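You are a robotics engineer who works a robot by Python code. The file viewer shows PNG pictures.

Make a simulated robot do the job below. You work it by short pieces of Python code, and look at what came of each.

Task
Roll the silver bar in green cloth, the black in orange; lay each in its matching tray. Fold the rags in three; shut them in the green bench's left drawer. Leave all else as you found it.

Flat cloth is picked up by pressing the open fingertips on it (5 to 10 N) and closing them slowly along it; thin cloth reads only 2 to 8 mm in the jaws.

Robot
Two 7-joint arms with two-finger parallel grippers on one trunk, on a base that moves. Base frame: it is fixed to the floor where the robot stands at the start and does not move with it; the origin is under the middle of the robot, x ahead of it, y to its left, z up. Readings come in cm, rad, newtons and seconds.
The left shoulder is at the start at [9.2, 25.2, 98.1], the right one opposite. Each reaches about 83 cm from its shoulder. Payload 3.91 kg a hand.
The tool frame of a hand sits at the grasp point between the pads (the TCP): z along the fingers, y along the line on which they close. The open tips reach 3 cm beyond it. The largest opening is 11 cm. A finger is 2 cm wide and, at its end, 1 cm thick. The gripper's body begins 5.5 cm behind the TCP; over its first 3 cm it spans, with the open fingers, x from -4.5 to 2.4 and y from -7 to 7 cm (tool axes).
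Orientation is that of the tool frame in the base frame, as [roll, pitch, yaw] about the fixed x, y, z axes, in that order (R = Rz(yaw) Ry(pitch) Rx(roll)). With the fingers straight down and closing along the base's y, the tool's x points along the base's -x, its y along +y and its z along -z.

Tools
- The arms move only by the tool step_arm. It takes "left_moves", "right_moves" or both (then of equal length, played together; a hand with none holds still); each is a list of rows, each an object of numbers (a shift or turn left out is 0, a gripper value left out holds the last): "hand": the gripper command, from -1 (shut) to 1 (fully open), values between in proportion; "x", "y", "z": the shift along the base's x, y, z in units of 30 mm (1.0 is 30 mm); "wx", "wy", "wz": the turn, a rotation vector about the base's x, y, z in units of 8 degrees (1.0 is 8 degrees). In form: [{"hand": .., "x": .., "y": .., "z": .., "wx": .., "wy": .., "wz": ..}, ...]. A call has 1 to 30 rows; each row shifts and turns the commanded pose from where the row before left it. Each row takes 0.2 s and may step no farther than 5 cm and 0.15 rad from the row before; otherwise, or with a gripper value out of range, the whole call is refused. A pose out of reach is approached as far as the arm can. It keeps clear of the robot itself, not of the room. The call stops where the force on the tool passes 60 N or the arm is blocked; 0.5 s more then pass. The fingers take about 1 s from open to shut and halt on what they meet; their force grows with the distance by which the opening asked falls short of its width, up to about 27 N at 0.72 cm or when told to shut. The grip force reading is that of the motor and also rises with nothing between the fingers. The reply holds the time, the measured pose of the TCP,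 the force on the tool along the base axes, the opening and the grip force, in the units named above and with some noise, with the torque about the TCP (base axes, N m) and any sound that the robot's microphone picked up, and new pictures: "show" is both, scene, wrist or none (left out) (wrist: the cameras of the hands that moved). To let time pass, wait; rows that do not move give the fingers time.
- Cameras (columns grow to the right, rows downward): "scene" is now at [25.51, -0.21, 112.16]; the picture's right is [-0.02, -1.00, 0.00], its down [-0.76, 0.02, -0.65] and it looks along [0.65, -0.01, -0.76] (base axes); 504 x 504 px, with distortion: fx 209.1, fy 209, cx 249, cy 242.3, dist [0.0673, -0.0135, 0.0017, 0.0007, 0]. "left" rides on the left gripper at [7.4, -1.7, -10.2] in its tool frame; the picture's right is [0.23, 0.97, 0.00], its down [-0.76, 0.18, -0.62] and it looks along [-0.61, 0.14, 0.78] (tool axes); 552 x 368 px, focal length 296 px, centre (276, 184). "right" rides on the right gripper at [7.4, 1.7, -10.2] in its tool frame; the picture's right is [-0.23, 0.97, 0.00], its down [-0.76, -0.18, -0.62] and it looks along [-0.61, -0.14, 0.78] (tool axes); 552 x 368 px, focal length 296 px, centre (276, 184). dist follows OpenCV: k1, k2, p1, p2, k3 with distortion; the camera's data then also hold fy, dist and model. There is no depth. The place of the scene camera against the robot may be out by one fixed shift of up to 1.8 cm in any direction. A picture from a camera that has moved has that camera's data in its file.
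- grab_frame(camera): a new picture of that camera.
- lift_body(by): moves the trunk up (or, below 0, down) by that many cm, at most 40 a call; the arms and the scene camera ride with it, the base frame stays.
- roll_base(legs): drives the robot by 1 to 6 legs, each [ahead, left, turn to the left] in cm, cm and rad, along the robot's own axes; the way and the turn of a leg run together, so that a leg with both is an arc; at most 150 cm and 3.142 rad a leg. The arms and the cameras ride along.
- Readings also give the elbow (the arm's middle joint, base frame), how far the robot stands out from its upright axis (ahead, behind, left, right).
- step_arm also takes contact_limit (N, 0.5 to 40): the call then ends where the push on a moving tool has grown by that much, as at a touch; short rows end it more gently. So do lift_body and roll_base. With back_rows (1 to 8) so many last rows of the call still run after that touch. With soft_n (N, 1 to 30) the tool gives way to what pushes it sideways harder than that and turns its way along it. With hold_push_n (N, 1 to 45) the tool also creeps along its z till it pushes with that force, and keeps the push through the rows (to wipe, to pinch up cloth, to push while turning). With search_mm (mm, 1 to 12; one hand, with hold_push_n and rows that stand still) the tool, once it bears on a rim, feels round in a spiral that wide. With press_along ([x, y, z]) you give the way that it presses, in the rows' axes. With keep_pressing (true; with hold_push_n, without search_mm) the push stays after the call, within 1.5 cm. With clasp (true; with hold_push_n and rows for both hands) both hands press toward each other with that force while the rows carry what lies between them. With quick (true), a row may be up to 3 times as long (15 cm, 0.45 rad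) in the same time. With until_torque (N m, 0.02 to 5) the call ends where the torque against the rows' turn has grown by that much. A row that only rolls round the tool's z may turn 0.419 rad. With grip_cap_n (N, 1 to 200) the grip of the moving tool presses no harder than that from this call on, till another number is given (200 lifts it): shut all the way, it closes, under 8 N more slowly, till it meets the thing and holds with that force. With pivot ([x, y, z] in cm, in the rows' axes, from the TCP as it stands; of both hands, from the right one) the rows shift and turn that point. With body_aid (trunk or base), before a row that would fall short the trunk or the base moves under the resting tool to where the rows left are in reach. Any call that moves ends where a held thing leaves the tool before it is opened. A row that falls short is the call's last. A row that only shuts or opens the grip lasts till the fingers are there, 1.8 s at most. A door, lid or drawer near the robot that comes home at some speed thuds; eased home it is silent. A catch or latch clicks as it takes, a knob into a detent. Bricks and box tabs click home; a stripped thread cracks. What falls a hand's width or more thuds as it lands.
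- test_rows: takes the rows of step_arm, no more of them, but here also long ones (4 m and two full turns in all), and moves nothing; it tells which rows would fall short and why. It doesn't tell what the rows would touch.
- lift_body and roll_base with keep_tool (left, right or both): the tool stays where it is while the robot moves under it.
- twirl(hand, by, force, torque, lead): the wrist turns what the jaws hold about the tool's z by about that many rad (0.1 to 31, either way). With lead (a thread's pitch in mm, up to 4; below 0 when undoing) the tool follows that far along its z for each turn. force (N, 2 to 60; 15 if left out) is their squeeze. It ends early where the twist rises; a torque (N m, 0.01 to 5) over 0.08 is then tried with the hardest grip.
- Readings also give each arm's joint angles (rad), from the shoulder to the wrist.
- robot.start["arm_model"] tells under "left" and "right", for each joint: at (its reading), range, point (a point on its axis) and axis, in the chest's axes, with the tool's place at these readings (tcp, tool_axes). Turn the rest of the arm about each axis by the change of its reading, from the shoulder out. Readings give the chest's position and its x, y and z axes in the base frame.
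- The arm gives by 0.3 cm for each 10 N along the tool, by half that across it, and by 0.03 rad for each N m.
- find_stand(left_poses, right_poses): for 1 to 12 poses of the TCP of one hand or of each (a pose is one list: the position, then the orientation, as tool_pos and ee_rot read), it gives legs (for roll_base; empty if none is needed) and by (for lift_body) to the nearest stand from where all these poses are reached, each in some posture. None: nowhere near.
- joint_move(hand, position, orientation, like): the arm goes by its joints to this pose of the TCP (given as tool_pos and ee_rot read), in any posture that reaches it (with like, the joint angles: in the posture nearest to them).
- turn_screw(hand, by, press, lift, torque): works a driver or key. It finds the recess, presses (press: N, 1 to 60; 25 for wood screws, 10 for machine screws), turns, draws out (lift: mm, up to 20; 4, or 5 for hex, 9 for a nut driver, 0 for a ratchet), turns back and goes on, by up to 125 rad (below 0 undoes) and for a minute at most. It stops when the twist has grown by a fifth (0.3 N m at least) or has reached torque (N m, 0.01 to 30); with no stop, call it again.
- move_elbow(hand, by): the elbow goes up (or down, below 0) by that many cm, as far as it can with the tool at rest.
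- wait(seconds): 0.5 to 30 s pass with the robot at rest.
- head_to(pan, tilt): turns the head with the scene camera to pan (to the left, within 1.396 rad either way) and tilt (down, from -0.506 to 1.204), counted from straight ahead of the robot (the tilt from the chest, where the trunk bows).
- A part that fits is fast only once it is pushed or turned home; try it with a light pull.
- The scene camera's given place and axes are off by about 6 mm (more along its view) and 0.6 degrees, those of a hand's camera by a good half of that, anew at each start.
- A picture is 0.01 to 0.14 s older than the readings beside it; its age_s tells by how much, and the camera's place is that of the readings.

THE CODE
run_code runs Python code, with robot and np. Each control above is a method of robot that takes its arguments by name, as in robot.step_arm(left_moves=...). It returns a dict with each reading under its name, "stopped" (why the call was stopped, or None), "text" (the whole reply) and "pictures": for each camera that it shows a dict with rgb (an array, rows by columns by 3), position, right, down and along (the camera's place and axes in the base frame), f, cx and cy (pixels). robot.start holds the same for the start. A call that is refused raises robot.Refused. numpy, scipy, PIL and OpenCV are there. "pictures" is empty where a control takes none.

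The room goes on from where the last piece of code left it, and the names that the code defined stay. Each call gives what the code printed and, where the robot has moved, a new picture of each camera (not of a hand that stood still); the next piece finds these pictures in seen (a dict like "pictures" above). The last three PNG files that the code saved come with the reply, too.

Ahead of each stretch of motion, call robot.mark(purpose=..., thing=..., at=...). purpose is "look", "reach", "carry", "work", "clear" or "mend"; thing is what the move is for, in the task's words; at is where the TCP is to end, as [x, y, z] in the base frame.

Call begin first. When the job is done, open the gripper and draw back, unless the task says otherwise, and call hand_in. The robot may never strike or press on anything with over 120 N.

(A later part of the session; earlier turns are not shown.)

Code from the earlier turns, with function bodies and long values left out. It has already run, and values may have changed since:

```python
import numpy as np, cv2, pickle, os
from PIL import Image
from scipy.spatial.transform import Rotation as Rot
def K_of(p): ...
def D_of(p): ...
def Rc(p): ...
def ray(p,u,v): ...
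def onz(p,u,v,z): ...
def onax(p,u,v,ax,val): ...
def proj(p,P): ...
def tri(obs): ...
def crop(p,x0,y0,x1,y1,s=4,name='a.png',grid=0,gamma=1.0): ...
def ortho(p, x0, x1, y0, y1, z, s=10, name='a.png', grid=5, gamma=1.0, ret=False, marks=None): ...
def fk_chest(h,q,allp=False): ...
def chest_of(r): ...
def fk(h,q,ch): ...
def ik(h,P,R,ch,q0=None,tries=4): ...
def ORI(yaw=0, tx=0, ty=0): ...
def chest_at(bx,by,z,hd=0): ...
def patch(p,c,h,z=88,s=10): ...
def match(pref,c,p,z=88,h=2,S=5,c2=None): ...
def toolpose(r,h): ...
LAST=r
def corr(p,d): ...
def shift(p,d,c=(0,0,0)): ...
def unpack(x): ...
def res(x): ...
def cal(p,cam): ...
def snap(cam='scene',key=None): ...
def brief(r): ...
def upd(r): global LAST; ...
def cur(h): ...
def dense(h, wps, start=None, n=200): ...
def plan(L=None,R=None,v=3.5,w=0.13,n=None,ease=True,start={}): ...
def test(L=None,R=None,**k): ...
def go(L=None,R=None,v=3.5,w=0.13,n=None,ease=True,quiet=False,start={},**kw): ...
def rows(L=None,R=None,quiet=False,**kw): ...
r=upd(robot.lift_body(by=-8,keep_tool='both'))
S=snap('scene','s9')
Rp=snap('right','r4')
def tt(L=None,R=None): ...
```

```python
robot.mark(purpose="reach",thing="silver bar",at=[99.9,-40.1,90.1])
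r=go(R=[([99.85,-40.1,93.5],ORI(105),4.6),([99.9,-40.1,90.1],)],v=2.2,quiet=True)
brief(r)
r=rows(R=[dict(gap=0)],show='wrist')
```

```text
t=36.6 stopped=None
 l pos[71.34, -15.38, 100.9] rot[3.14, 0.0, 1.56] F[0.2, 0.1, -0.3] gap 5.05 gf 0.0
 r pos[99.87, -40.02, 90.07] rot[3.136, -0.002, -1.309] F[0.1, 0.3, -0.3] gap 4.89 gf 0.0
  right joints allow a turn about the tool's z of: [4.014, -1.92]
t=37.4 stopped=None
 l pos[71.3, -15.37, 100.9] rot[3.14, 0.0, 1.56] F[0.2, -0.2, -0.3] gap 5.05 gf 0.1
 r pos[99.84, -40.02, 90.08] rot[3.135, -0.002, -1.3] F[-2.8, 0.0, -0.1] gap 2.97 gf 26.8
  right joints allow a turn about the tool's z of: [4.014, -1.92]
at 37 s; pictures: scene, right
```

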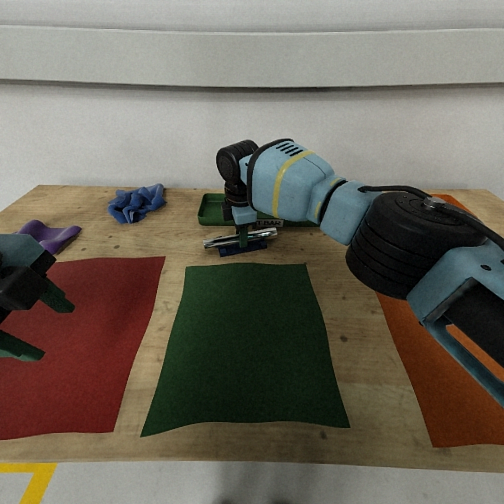

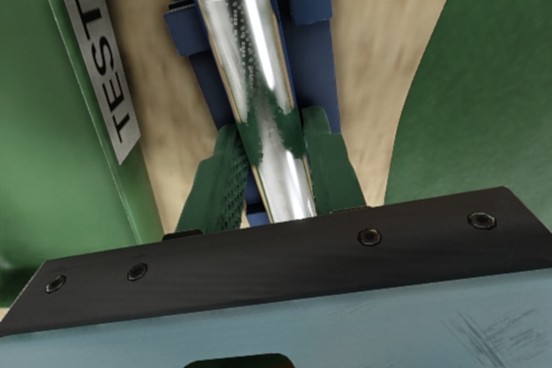

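```python
Rp=snap('right','r5');P,R=cur('right')
for g in (2.4,2.97):
  print(g,proj(Rp,[P+R@np.array(t_) for t_ in ((1,g/2,3),(1,-g/2,3),(-1,g/2,3),(-1,-g/2,3))]).ravel())
crop(Rp,150,0,400,250,4,'a.png',10,0.8)
ortho(Rp,94,106,-47,-33,87.7,70,'b.png',1)
```

```text
2.4 [296.04 108.74 247.69 119.32 303.26 144.09 258.5  153.1 ]
2.97 [301.94 107.45 242.1  120.55 308.71 143.   253.32 154.14]
at 37 s; pictures: a.png, b.png
```

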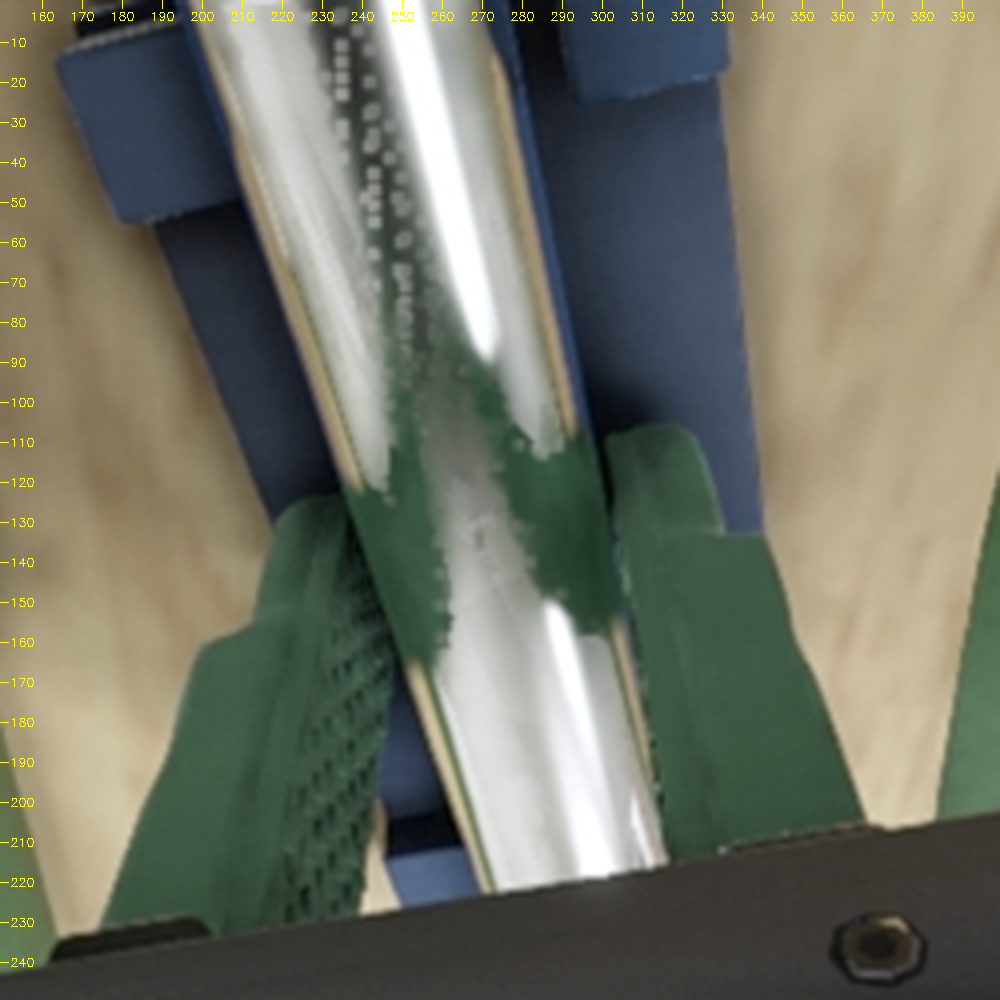

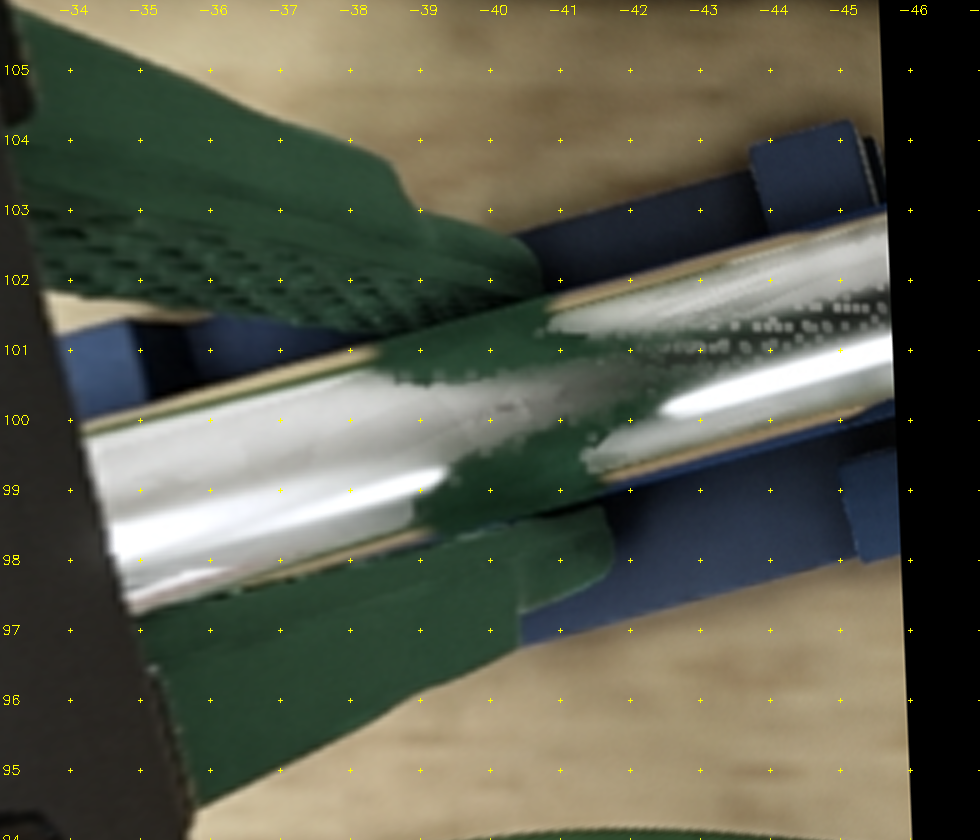

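```python
robot.mark(purpose="carry",thing="silver bar",at=[82,-42,89.9])
r=go(R=[([99.7,-40.1,93.5],),([91,-41,96],ORI(97)),([82.3,-42,93],ORI(90.5)),([82,-42,90.7],ORI(90.3))],v=2.8)
r=rows(R=[dict(z=-0.3)]*6,contact_limit=5)
```

```text
t=40.1 stopped=None
 l pos[71.38, -15.4, 100.91] rot[3.14, 0.0, 1.56] F[-0.3, -0.5, -0.4] gap 5.05 gf 0.0
 r pos[82.08, -42.05, 90.69] rot[-3.136, 0.005, -1.567] F[0.1, 0.2, -10.2] gap 2.97 gf 27.1
  right joints allow a turn about the tool's z of: [3.142, -2.793]
t=41.9 stopped=stopped in row 6 (right hand): the force on the tool changed by as much as was asked; the commanded pose now lies on the row's line, as far along as the tool got
 l pos[71.36, -15.39, 100.9] rot[3.14, 0.0, 1.56] F[-0.2, 0.2, -0.2] gap 5.05 gf 0.1
 r pos[82.12, -42.07, 89.32] rot[-3.138, 0.004, -1.566] F[0.3, 0.3, -8.6] gap 2.97 gf 27.4
  right joints allow a turn about the tool's z of: [3.142, -2.793]
at 42 s; pictures: scene, right
```

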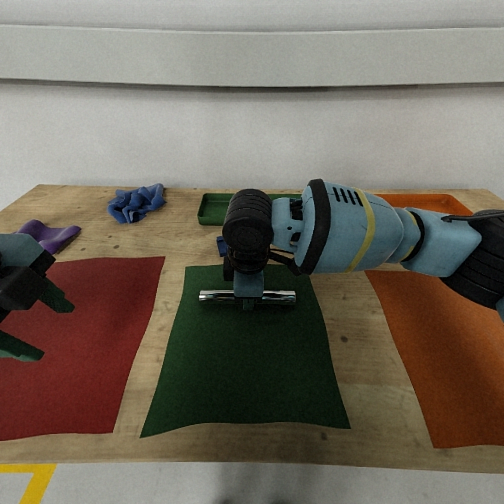

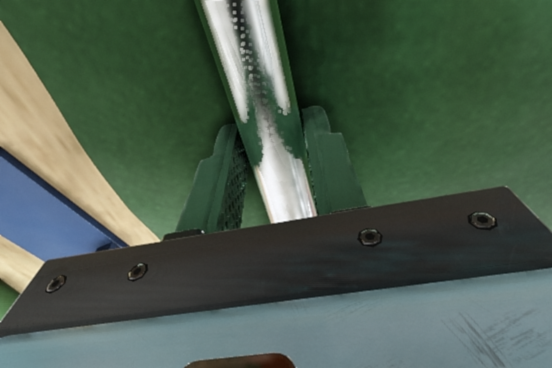

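```python
r=rows(R=[dict(z=-0.15),{},dict(gap=3.6),dict(gap=4.4),{}])
Rp=snap('right','r6');S=snap('scene','s10')
ortho(S,70,100,-62,-22,87.7,25,'a.png',2)
ortho(Rp,74,98,-50,-30,86.2,40,'b.png',1)
```

```text
t=43.4 stopped=None
 l pos[71.33, -15.39, 100.9] rot[3.14, 0.0, 1.56] F[-0.3, 0.2, -0.2] gap 5.05 gf 0.1
 r pos[82.06, -42.05, 89.15] rot[-3.14, 0.003, -1.571] F[0.3, 0.1, -0.3] gap 4.37 gf 0.2
  right joints allow a turn about the tool's z of: [3.142, -2.793]
at 43 s; pictures: scene, right, a.png, b.png
```

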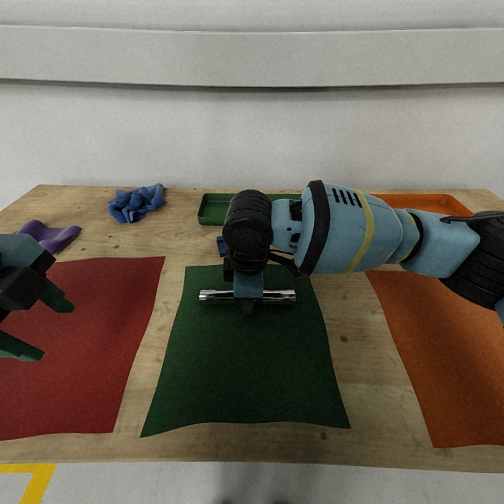

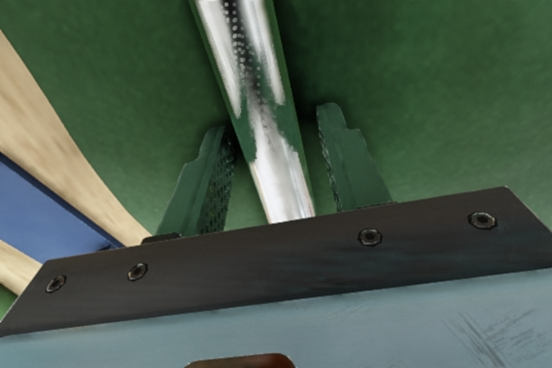

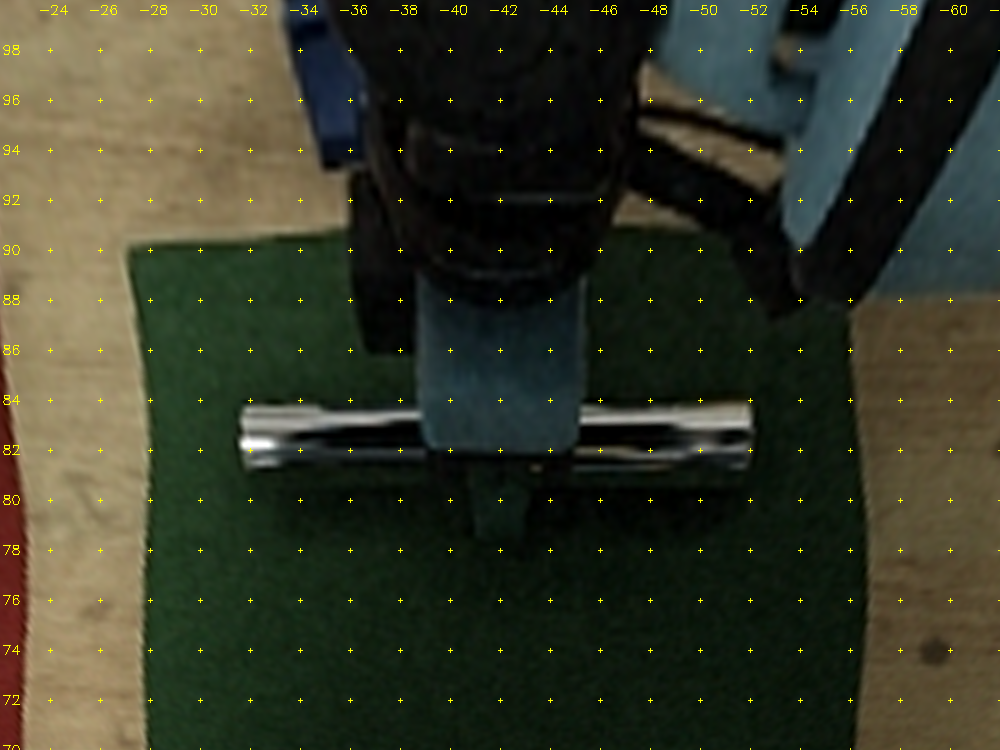

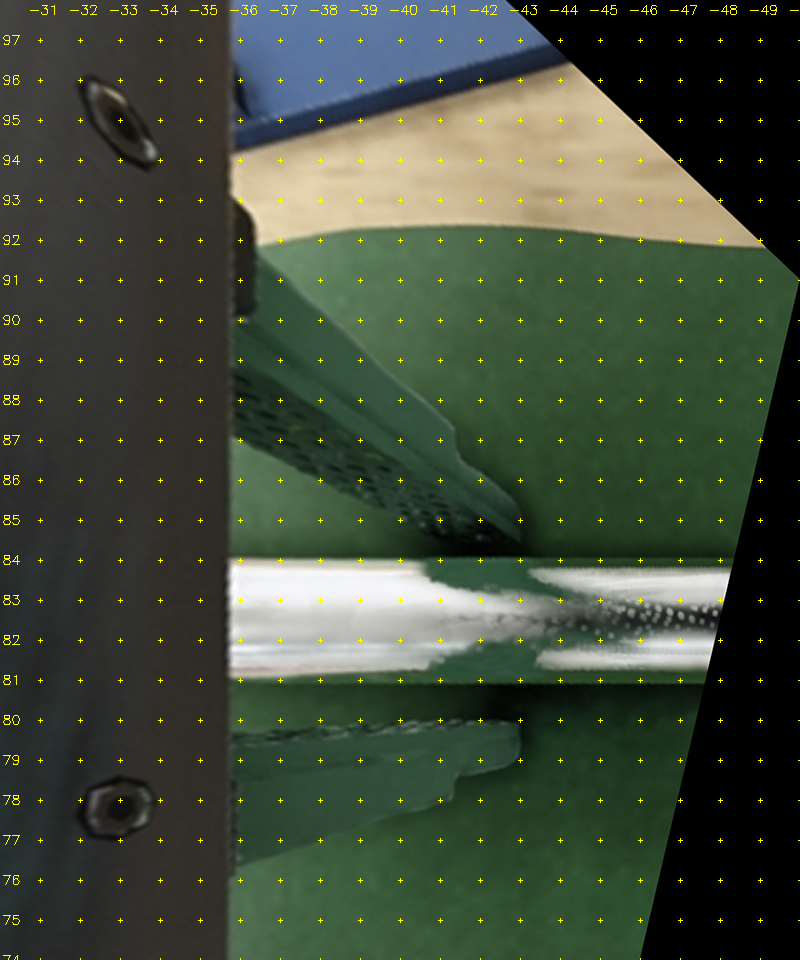

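```python
robot.mark(purpose="reach",thing="green cloth",at=[89.8,-49.5,89])
Lw=[([76,-21,100],None,4.5),([87.5,-32.5,95],ORI(-90),3.3),([89.6,-34.5,90.2],None,3.3)]
Rw=[([82.1,-42.5,93.6],None,4.4),([88.6,-48.6,94],ORI(90),3.3),([89.8,-49.5,90],None,3.3)]
t=tt(L=Lw,R=Rw)
if 'every row' in t:
    r=go(L=Lw,R=Rw,v=3)
    r=rows(L=[{}]*5,R=[{}]*5,hold_push_n=6)
```

```text
7 rows: every row is in reach
t=46.2 stopped=None
 l pos[89.63, -34.47, 90.22] rot[-3.14, 0.002, 1.569] F[-0.2, 0.0, -0.2] gap 3.24 gf 0.0
 r pos[89.77, -49.52, 89.93] rot[-3.141, 0.005, -1.571] F[0.0, 0.2, -0.2] gap 3.38 gf 0.0
  left joints allow a turn about the tool's z of: [2.618, -3.491]
  right joints allow a turn about the tool's z of: [3.491, -2.618]
t=47.5 stopped=None
 l pos[89.59, -34.46, 89.35] rot[3.14, 0.003, 1.569] F[-0.4, 1.0, 5.2] gap 3.24 gf 0.0
 r pos[89.72, -49.49, 88.83] rot[-3.14, 0.005, -1.571] F[0.1, 0.0, 1.3] gap 3.38 gf 0.1
  left joints allow a turn about the tool's z of: [2.618, -3.491]
  right joints allow a turn about the tool's z of: [3.491, -2.618]
at 47 s; pictures: scene, right, left
```

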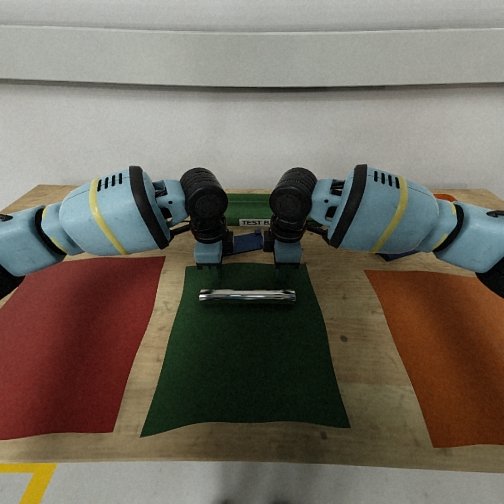

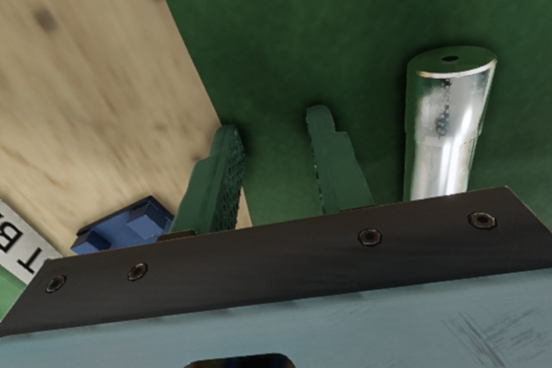

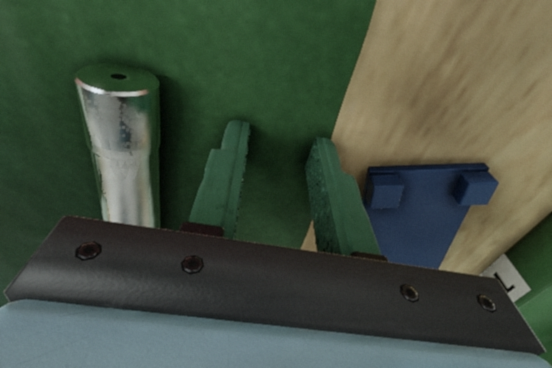

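```python
robot.mark(purpose="work",thing="green cloth",at=[88.2,-49.5,89])
pr=[{},{},{}]+[dict(gap=g,x=-0.25) for g in (2.8,2.3,1.8,1.3,0.7,0)]+[{},{}]
r=rows(L=pr,R=pr,hold_push_n=6)
```

```text
t=49.8 stopped=None
 l pos[88.2, -34.49, 89.31] rot[3.138, -0.002, 1.567] F[1.7, -0.1, 5.8] gap 0.16 gf 23.9
 r pos[88.35, -49.45, 88.83] rot[-3.131, 0.003, -1.569] F[1.7, 0.8, 5.8] gap 0.65 gf 4.1
  left joints allow a turn about the tool's z of: [2.618, -3.491]
  right joints allow a turn about the tool's z of: [3.491, -2.618]
at 50 s; pictures: scene, right, left
```

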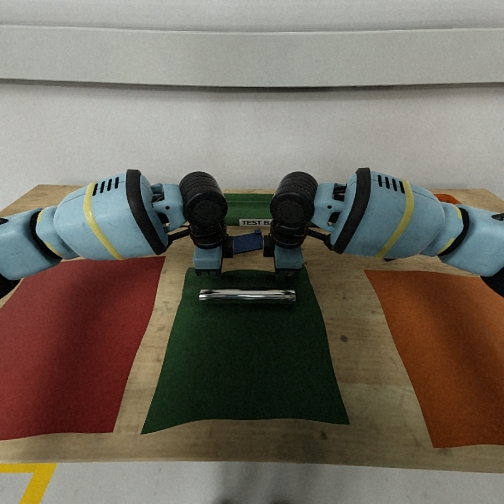

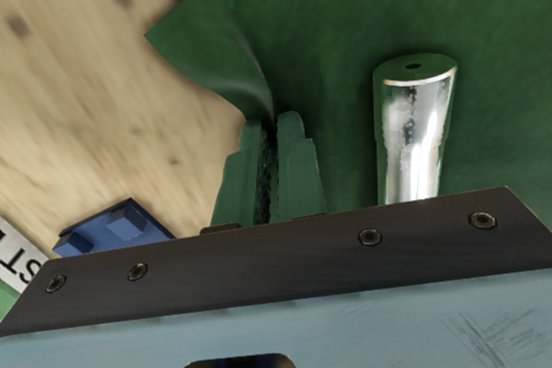

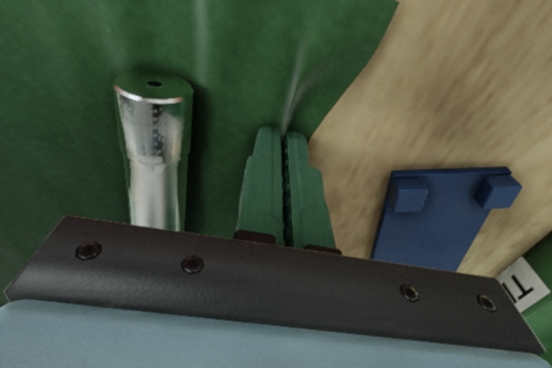

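```python
r=rows(R=[dict(gap=0)])
Lp=snap('left');Rp=snap('right')
crop(Lp,160,0,440,260,4,'a.png',20,0.65)
crop(Rp,120,0,400,260,4,'b.png',20,0.65)
```

```text
t=50.1 stopped=None
 l pos[88.2, -34.49, 89.31] rot[3.138, -0.002, 1.567] F[1.7, 0.0, 5.7] gap 0.16 gf 24.5
 r pos[88.35, -49.45, 88.83] rot[-3.133, 0.003, -1.569] F[1.7, 0.8, 5.7] gap 0.65 gf 4.6
  right joints allow a turn about the tool's z of: [3.491, -2.618]
at 50 s; pictures: scene, a.png, b.png
```

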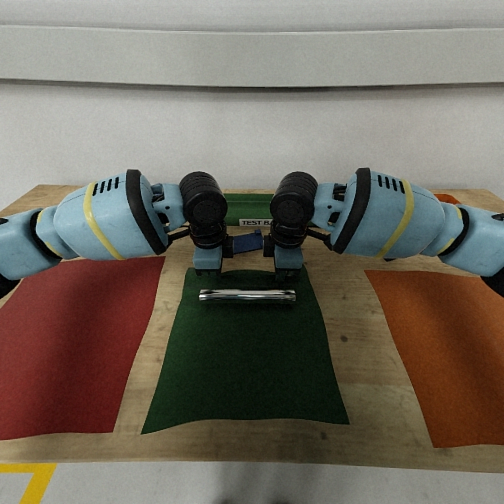

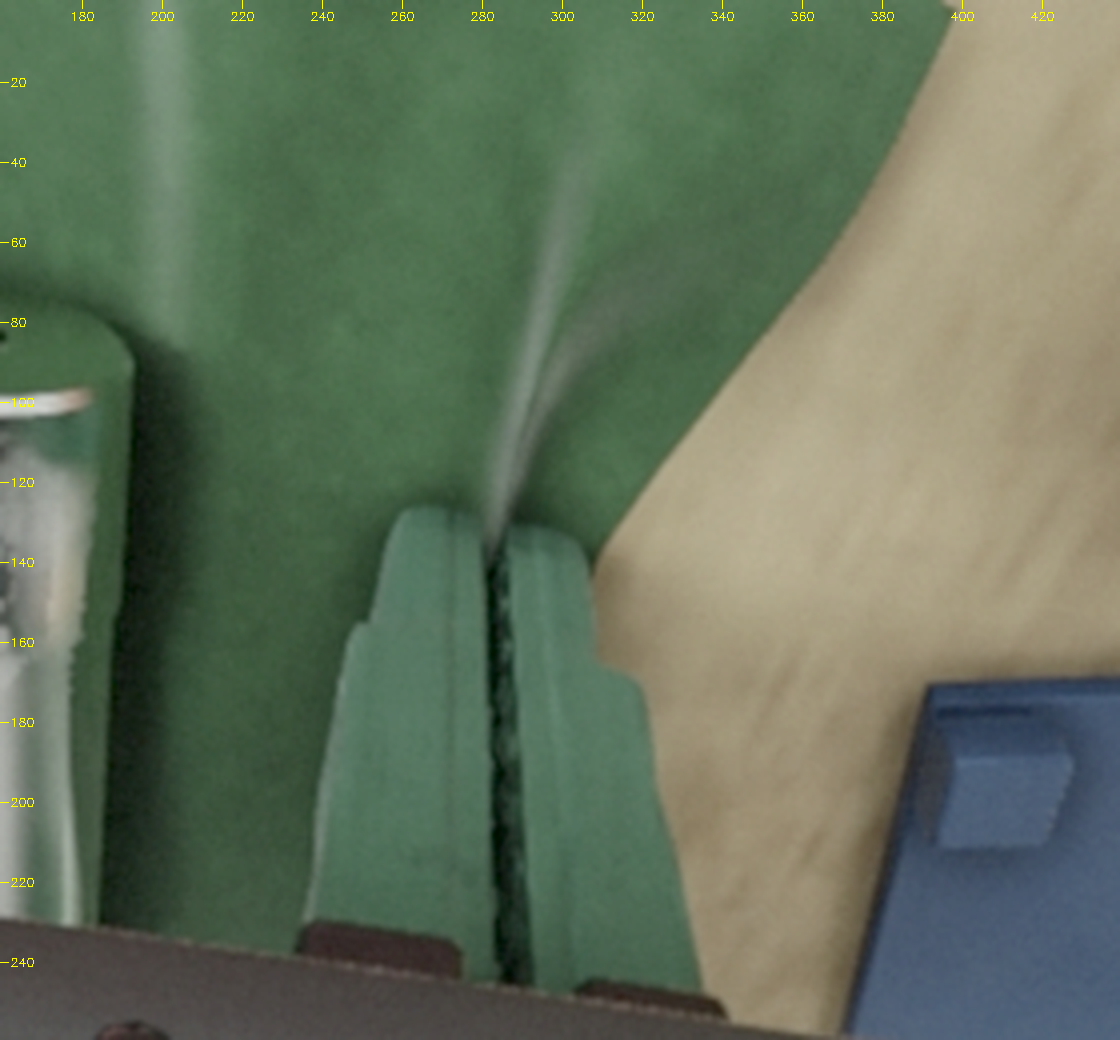

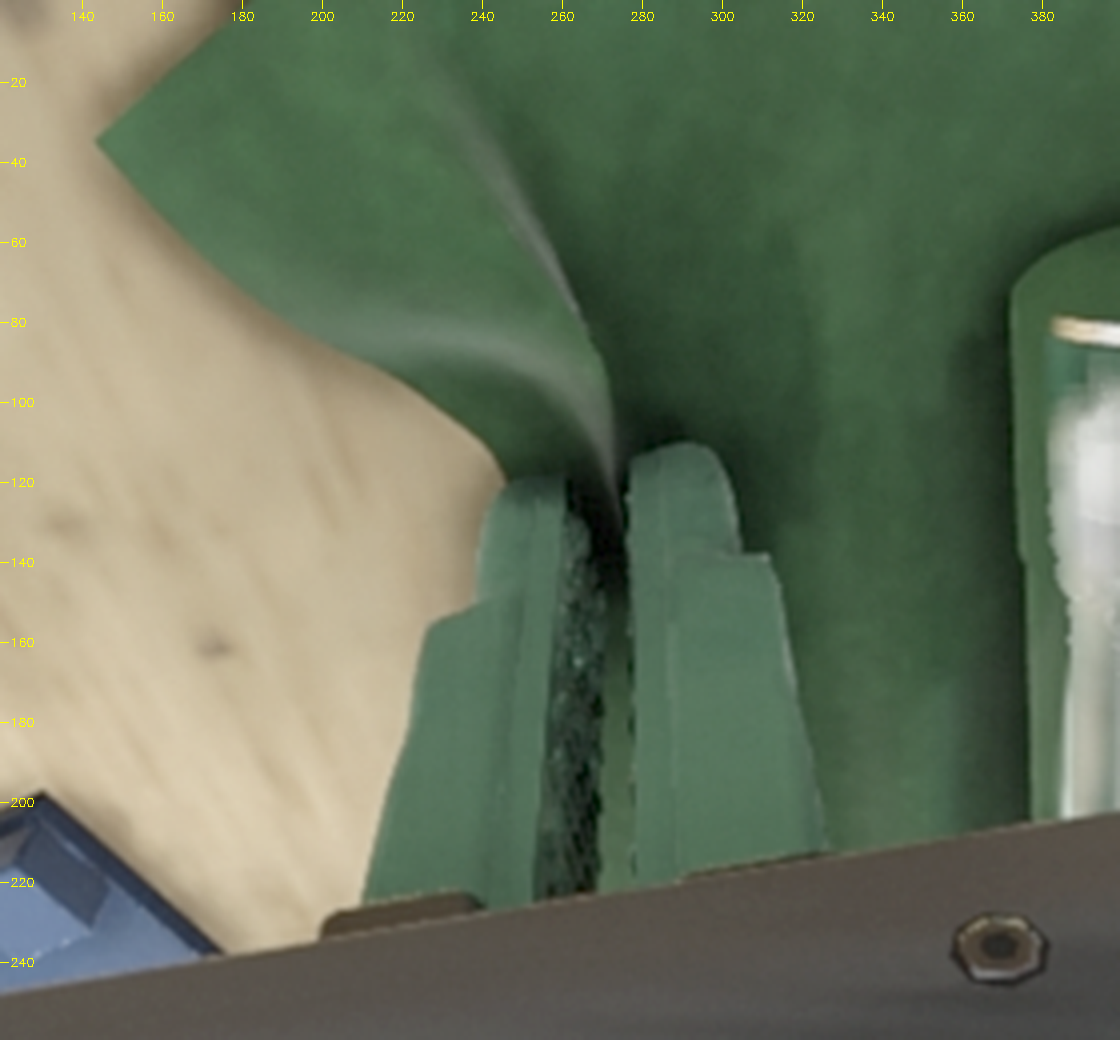

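```python
r=rows(R=[dict(gap=0),dict(gap=0),dict(gap=0)])
```

```text
t=50.8 stopped=None
 l pos[88.2, -34.49, 89.31] rot[3.138, -0.002, 1.567] F[1.7, 0.0, 5.7] gap 0.16 gf 24.6
 r pos[88.35, -49.45, 88.83] rot[-3.133, 0.003, -1.569] F[1.7, 0.9, 5.7] gap 0.65 gf 3.9
  right joints allow a turn about the tool's z of: [3.491, -2.618]
at 51 s; pictures: scene
```

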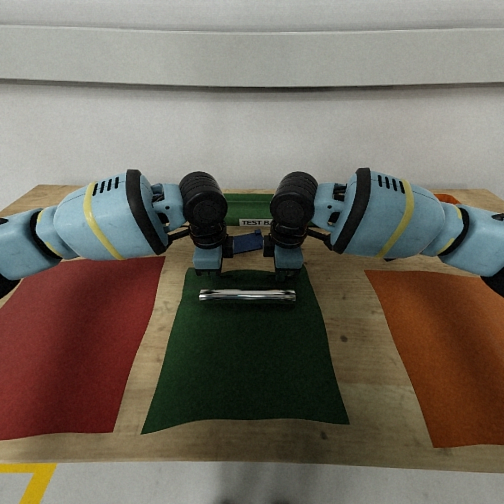

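```python
r=rows(R=[dict(gap=0.35)])
r=rows(R=[dict(gap=0)])
```

```text
t=52.1 stopped=stopped in row 1 (right hand): the held thing left the tool; the commanded pose is now the measured one
 l pos[88.2, -34.48, 89.34] rot[3.138, -0.002, 1.567] F[-0.1, -0.3, 0.2] gap 0.16 gf 24.7
 r pos[88.36, -49.43, 88.86] rot[-3.131, 0.003, -1.569] F[0.1, 0.2, -0.4] gap 0.38 gf 0.1
  right joints allow a turn about the tool's z of: [3.491, -2.618]
t=52.8 stopped=None
 l pos[88.21, -34.48, 89.34] rot[3.138, -0.002, 1.567] F[0.0, 0.0, 0.2] gap 0.16 gf 23.8
 r pos[88.38, -49.43, 88.89] rot[-3.131, 0.003, -1.569] F[0.1, 0.2, -0.3] gap 0.16 gf 26.6
  right joints allow a turn about the tool's z of: [3.491, -2.618]
at 53 s; pictures: scene, right
```

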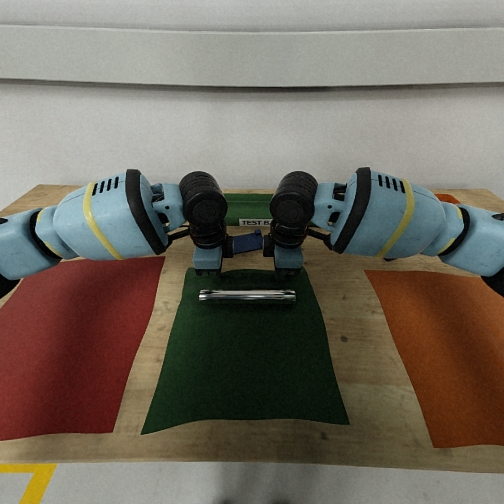

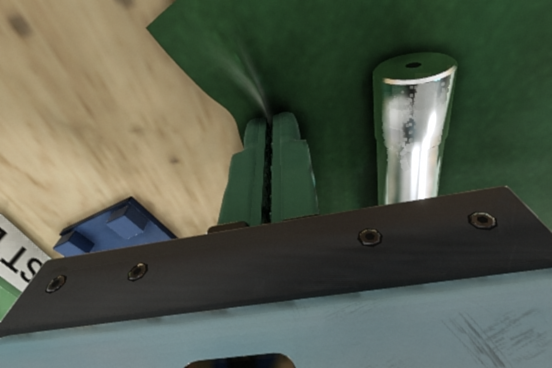

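```python
ZC={'left':86.3,'right':85.85}   # cloth surface in each arm's own reckoning
def tip(h,x,y,dz,R):  # TCP pose that puts the fingertips' middle at (x,y,cloth+dz)
    return np.array([x,y,ZC[h]+dz])-3*R[:,2]
def W(h,x,y,dz,tx=0,gap=None,yaw=None,ty=0):
    R=ORI((-90 if h=='left' else 90) if yaw is None else yaw,tx,ty);return (tip(h,x,y,dz,R),R,gap)
robot.mark(purpose="work",thing="green cloth",at=[86.5,-49.4,92.5])
r=go(L=[W('left',87.8,-34.5,1.6),W('left',86.5,-34.5,3.5,5)],R=[W('right',87.9,-49.4,1.6),W('right',86.6,-49.4,3.5,5)],v=1.2)
```

```text
t=54.3 stopped=None
 l pos[86.29, -34.47, 92.77] rot[3.06, -0.002, 1.569] F[-0.1, 0.4, -0.3] gap 0.16 gf 24.5
 r pos[86.32, -49.39, 92.33] rot[-3.054, -0.004, -1.569] F[0.3, 0.2, -0.4] gap 0.16 gf 27.0
  left joints allow a turn about the tool's z of: [2.793, -3.316]
  right joints allow a turn about the tool's z of: [3.316, -2.793]
at 54 s; pictures: scene, right, left
```

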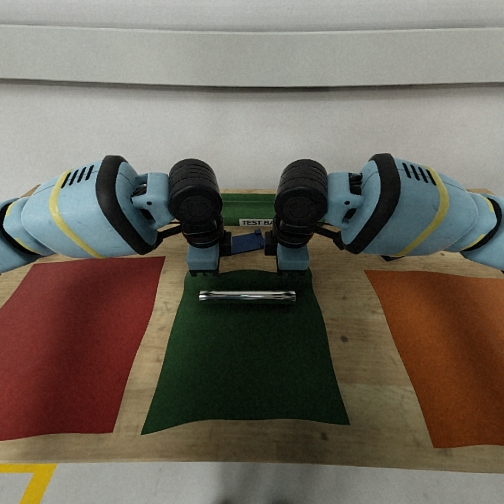

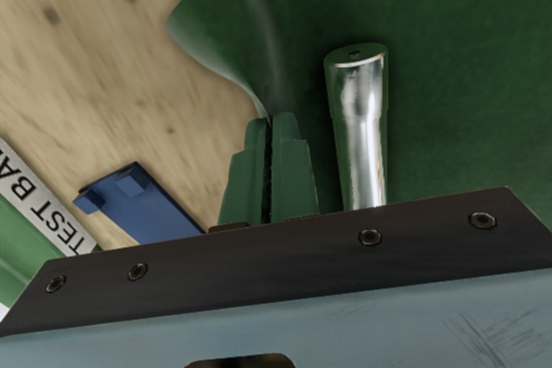

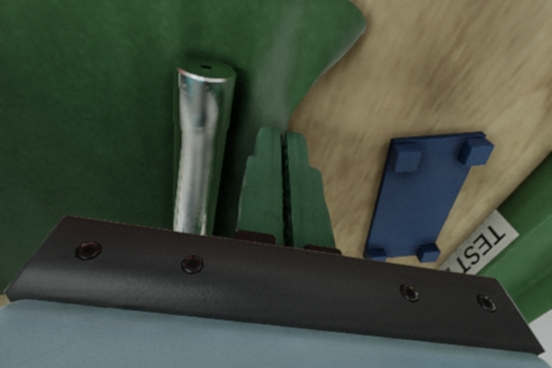

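```python
robot.mark(purpose="work",thing="green cloth",at=[79.3,-49.4,92])
def both(lst,yl=-34.5,yr=-49.4):
    return dict(L=[W('left',a[0],yl,*a[1:]) for a in lst],R=[W('right',a[0],yr,*a[1:]) for a in lst])
B=both([(84.0,5.1,18),(81.8,4.7,32),(80.8,4.0,40)])
if 'every row' in tt(**B): r=go(**B,v=1.2,w=.1)
Lp=snap('left');Rp=snap('right');S=snap('scene')
crop(S,150,200,350,350,6,'a.png',20,0.6)
```

```text
5 rows: every row is in reach
t=56.7 stopped=None
 l pos[78.8, -34.57, 92.65] rot[2.442, 0.005, 1.569] F[0.2, -0.1, -0.6] gap 0.16 gf 24.8
 r pos[78.8, -49.39, 92.17] rot[-2.443, 0.005, -1.569] F[0.4, 0.3, -0.3] gap 0.16 gf 27.1
  left joints allow a turn about the tool's z of: [4.014, -3.142]
  right joints allow a turn about the tool's z of: [3.142, -4.014]
at 57 s; pictures: scene, right, left, a.png
```

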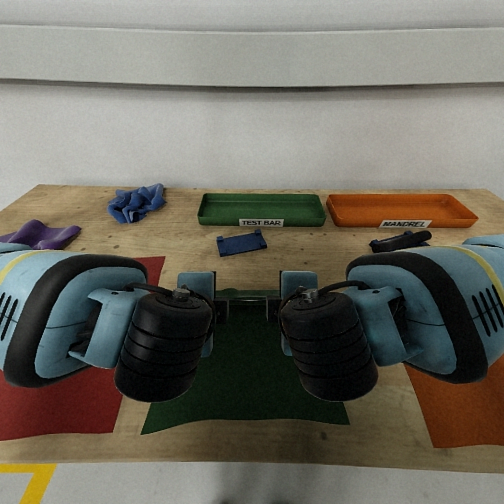

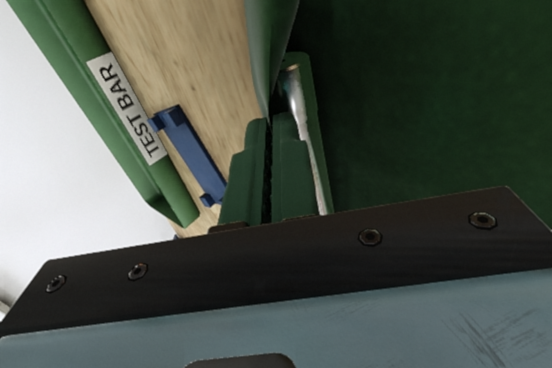

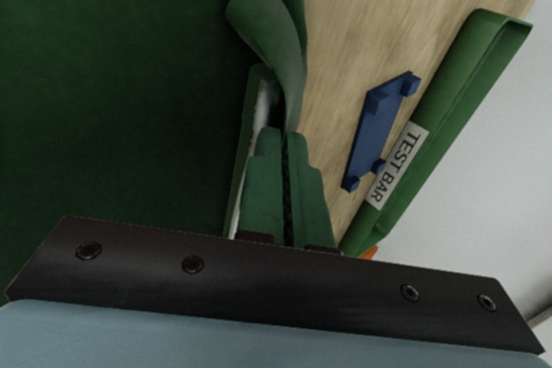

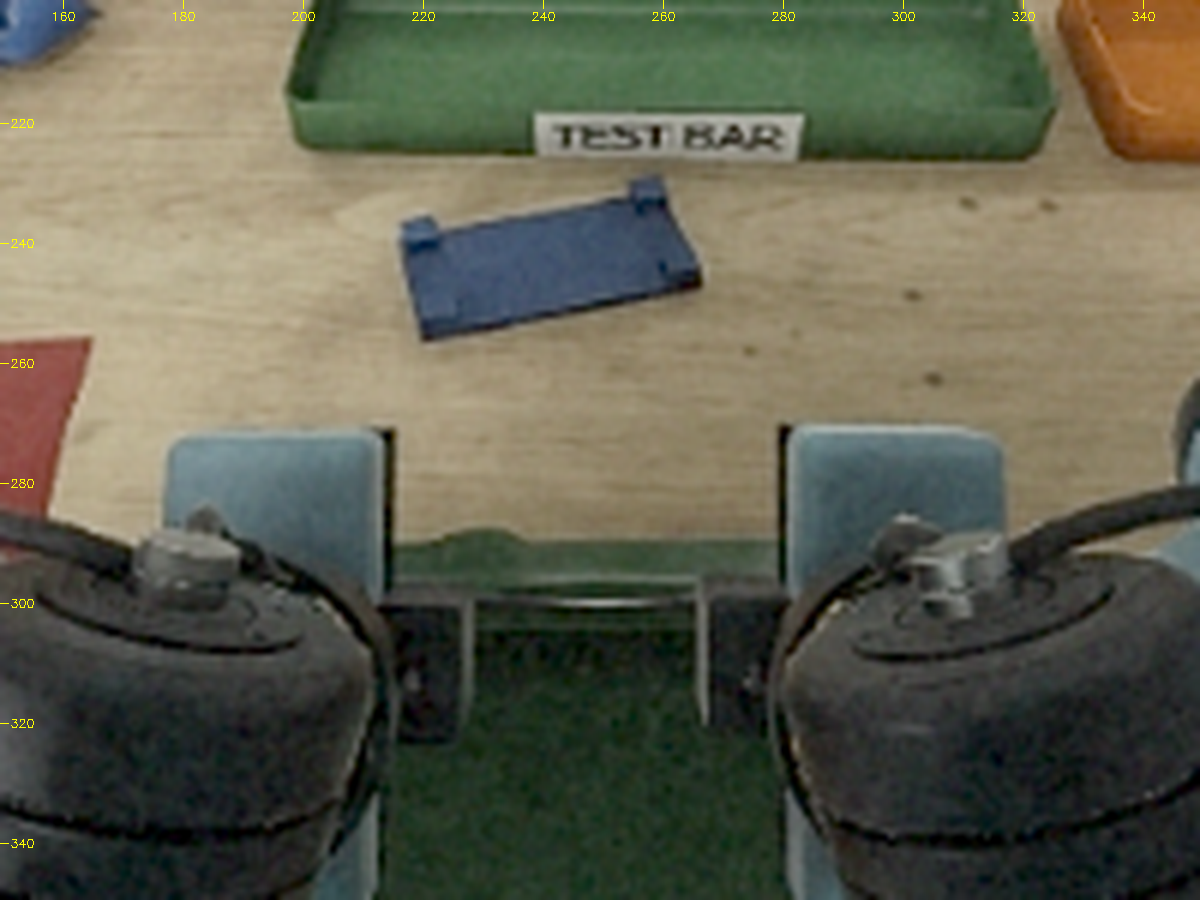

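```python
def over(p,pts_list,box,s=4,name='a.png',gamma=0.6,cols=((255,0,0),(0,255,255),(255,255,0),(255,0,255))):
    crop(p,*box,s,name,20,gamma);im=np.array(Image.open(name))
    for j,pts in enumerate(pts_list):
        for u,v in proj(p,pts):
            if abs(u)<3000: cv2.circle(im,(int((u-box[0]+.5)*s),int((v-box[1]+.5)*s)),2,cols[j%len(cols)],-1)
    Image.fromarray(im).save(name)
def ring(x,y,z,r=1.5,n=24): return [[x+r*np.cos(a),y,z+r*np.sin(a)] for a in np.linspace(0,2*np.pi,n,endpoint=False)]
over(Lp,[ring(82.2,-31.7,87.8)],(180,0,380,250),5,'a.png')
over(Rp,[ring(82.2,-52,87.35)],(180,0,380,250),5,'b.png')
```

```text
at 57 s; pictures: a.png, b.png
```

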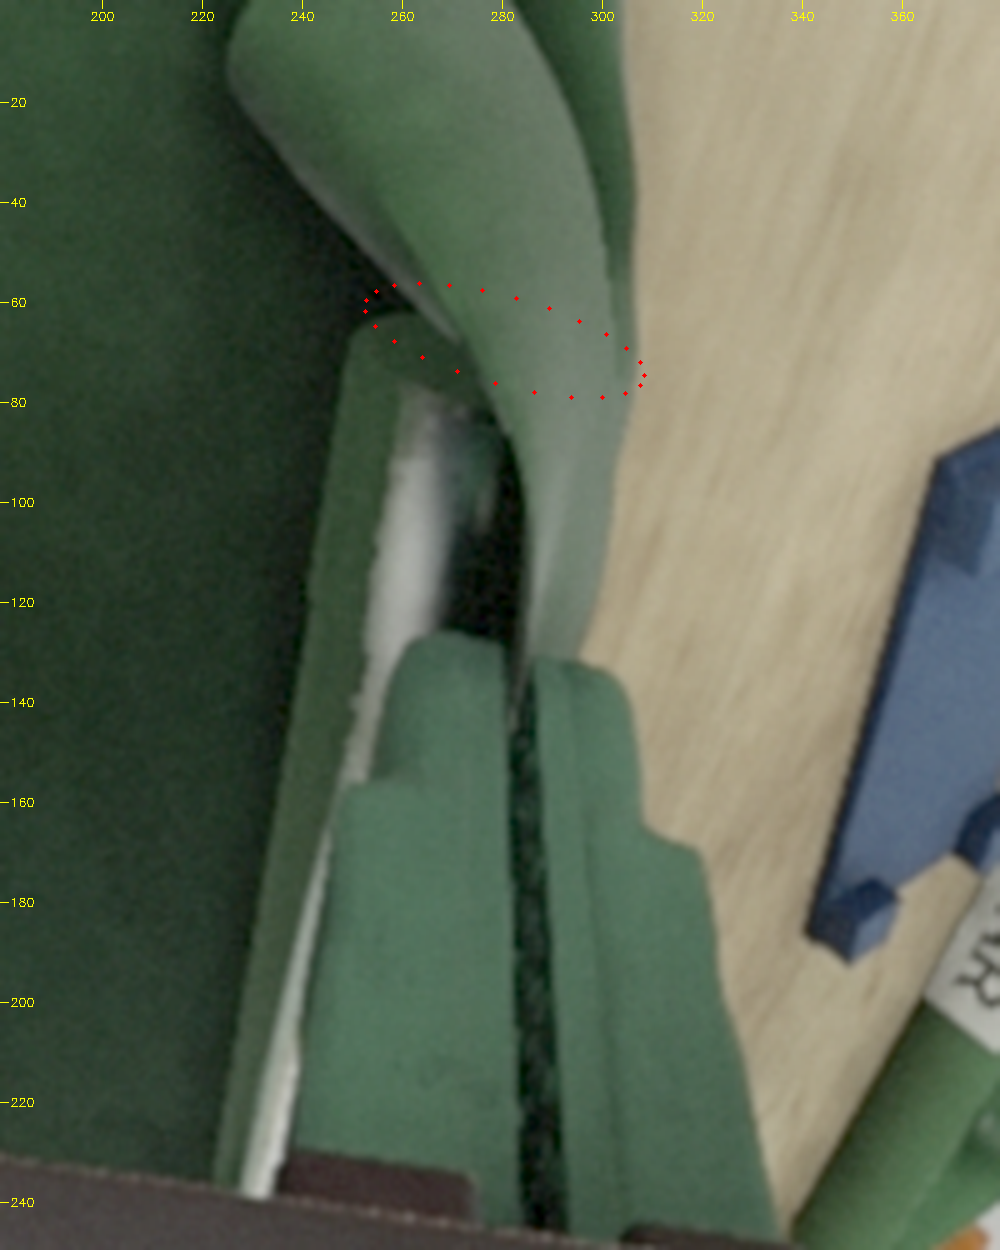

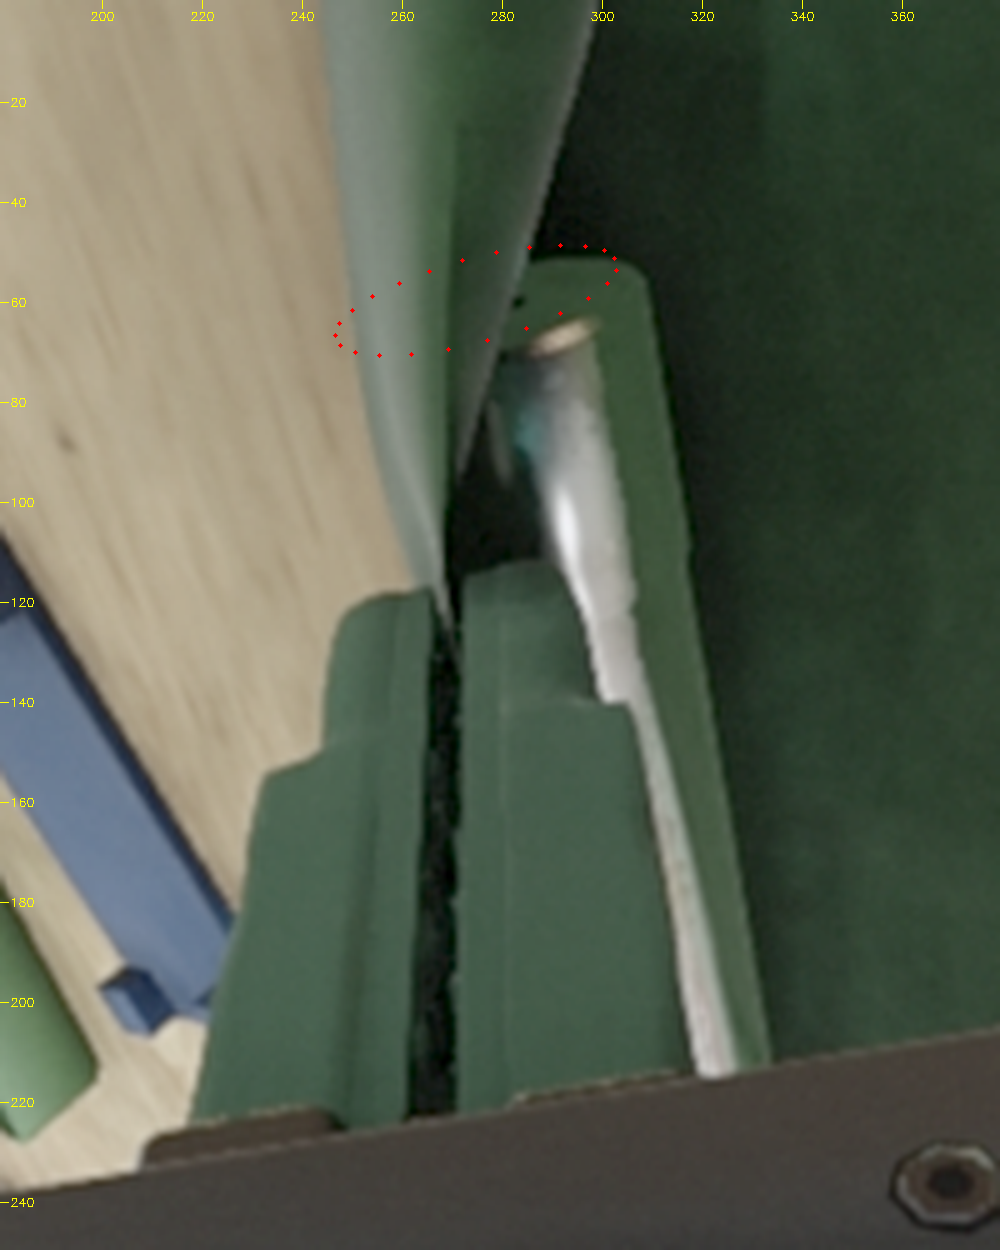

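```python
robot.mark(purpose="work",thing="green cloth",at=[77,-49.4,93.5])
r=rows(R=[dict(gap=2),dict(gap=4.6),{}],quiet=True)
Rp1=snap('right')
r=go(R=[W('right',78.8,-49.4,5.2,32,4.6)],v=1.2)
Rp=snap('right');Lp=snap('left');S=snap('scene')
crop(Rp1,130,0,430,250,4,'a.png',20,0.6)
crop(Rp,130,0,430,250,4,'b.png',20,0.6)
```

```text
t=59.1 stopped=None
 l pos[78.84, -34.56, 92.65] rot[2.444, 0.005, 1.567] F[0.1, -0.1, -0.7] gap 0.16 gf 24.4
 r pos[77.21, -49.43, 93.49] rot[-2.581, -0.005, -1.57] F[0.3, 0.3, -0.3] gap 4.56 gf 0.1
  right joints allow a turn about the tool's z of: [2.967, -3.84]
at 59 s; pictures: scene, right, a.png, b.png
```

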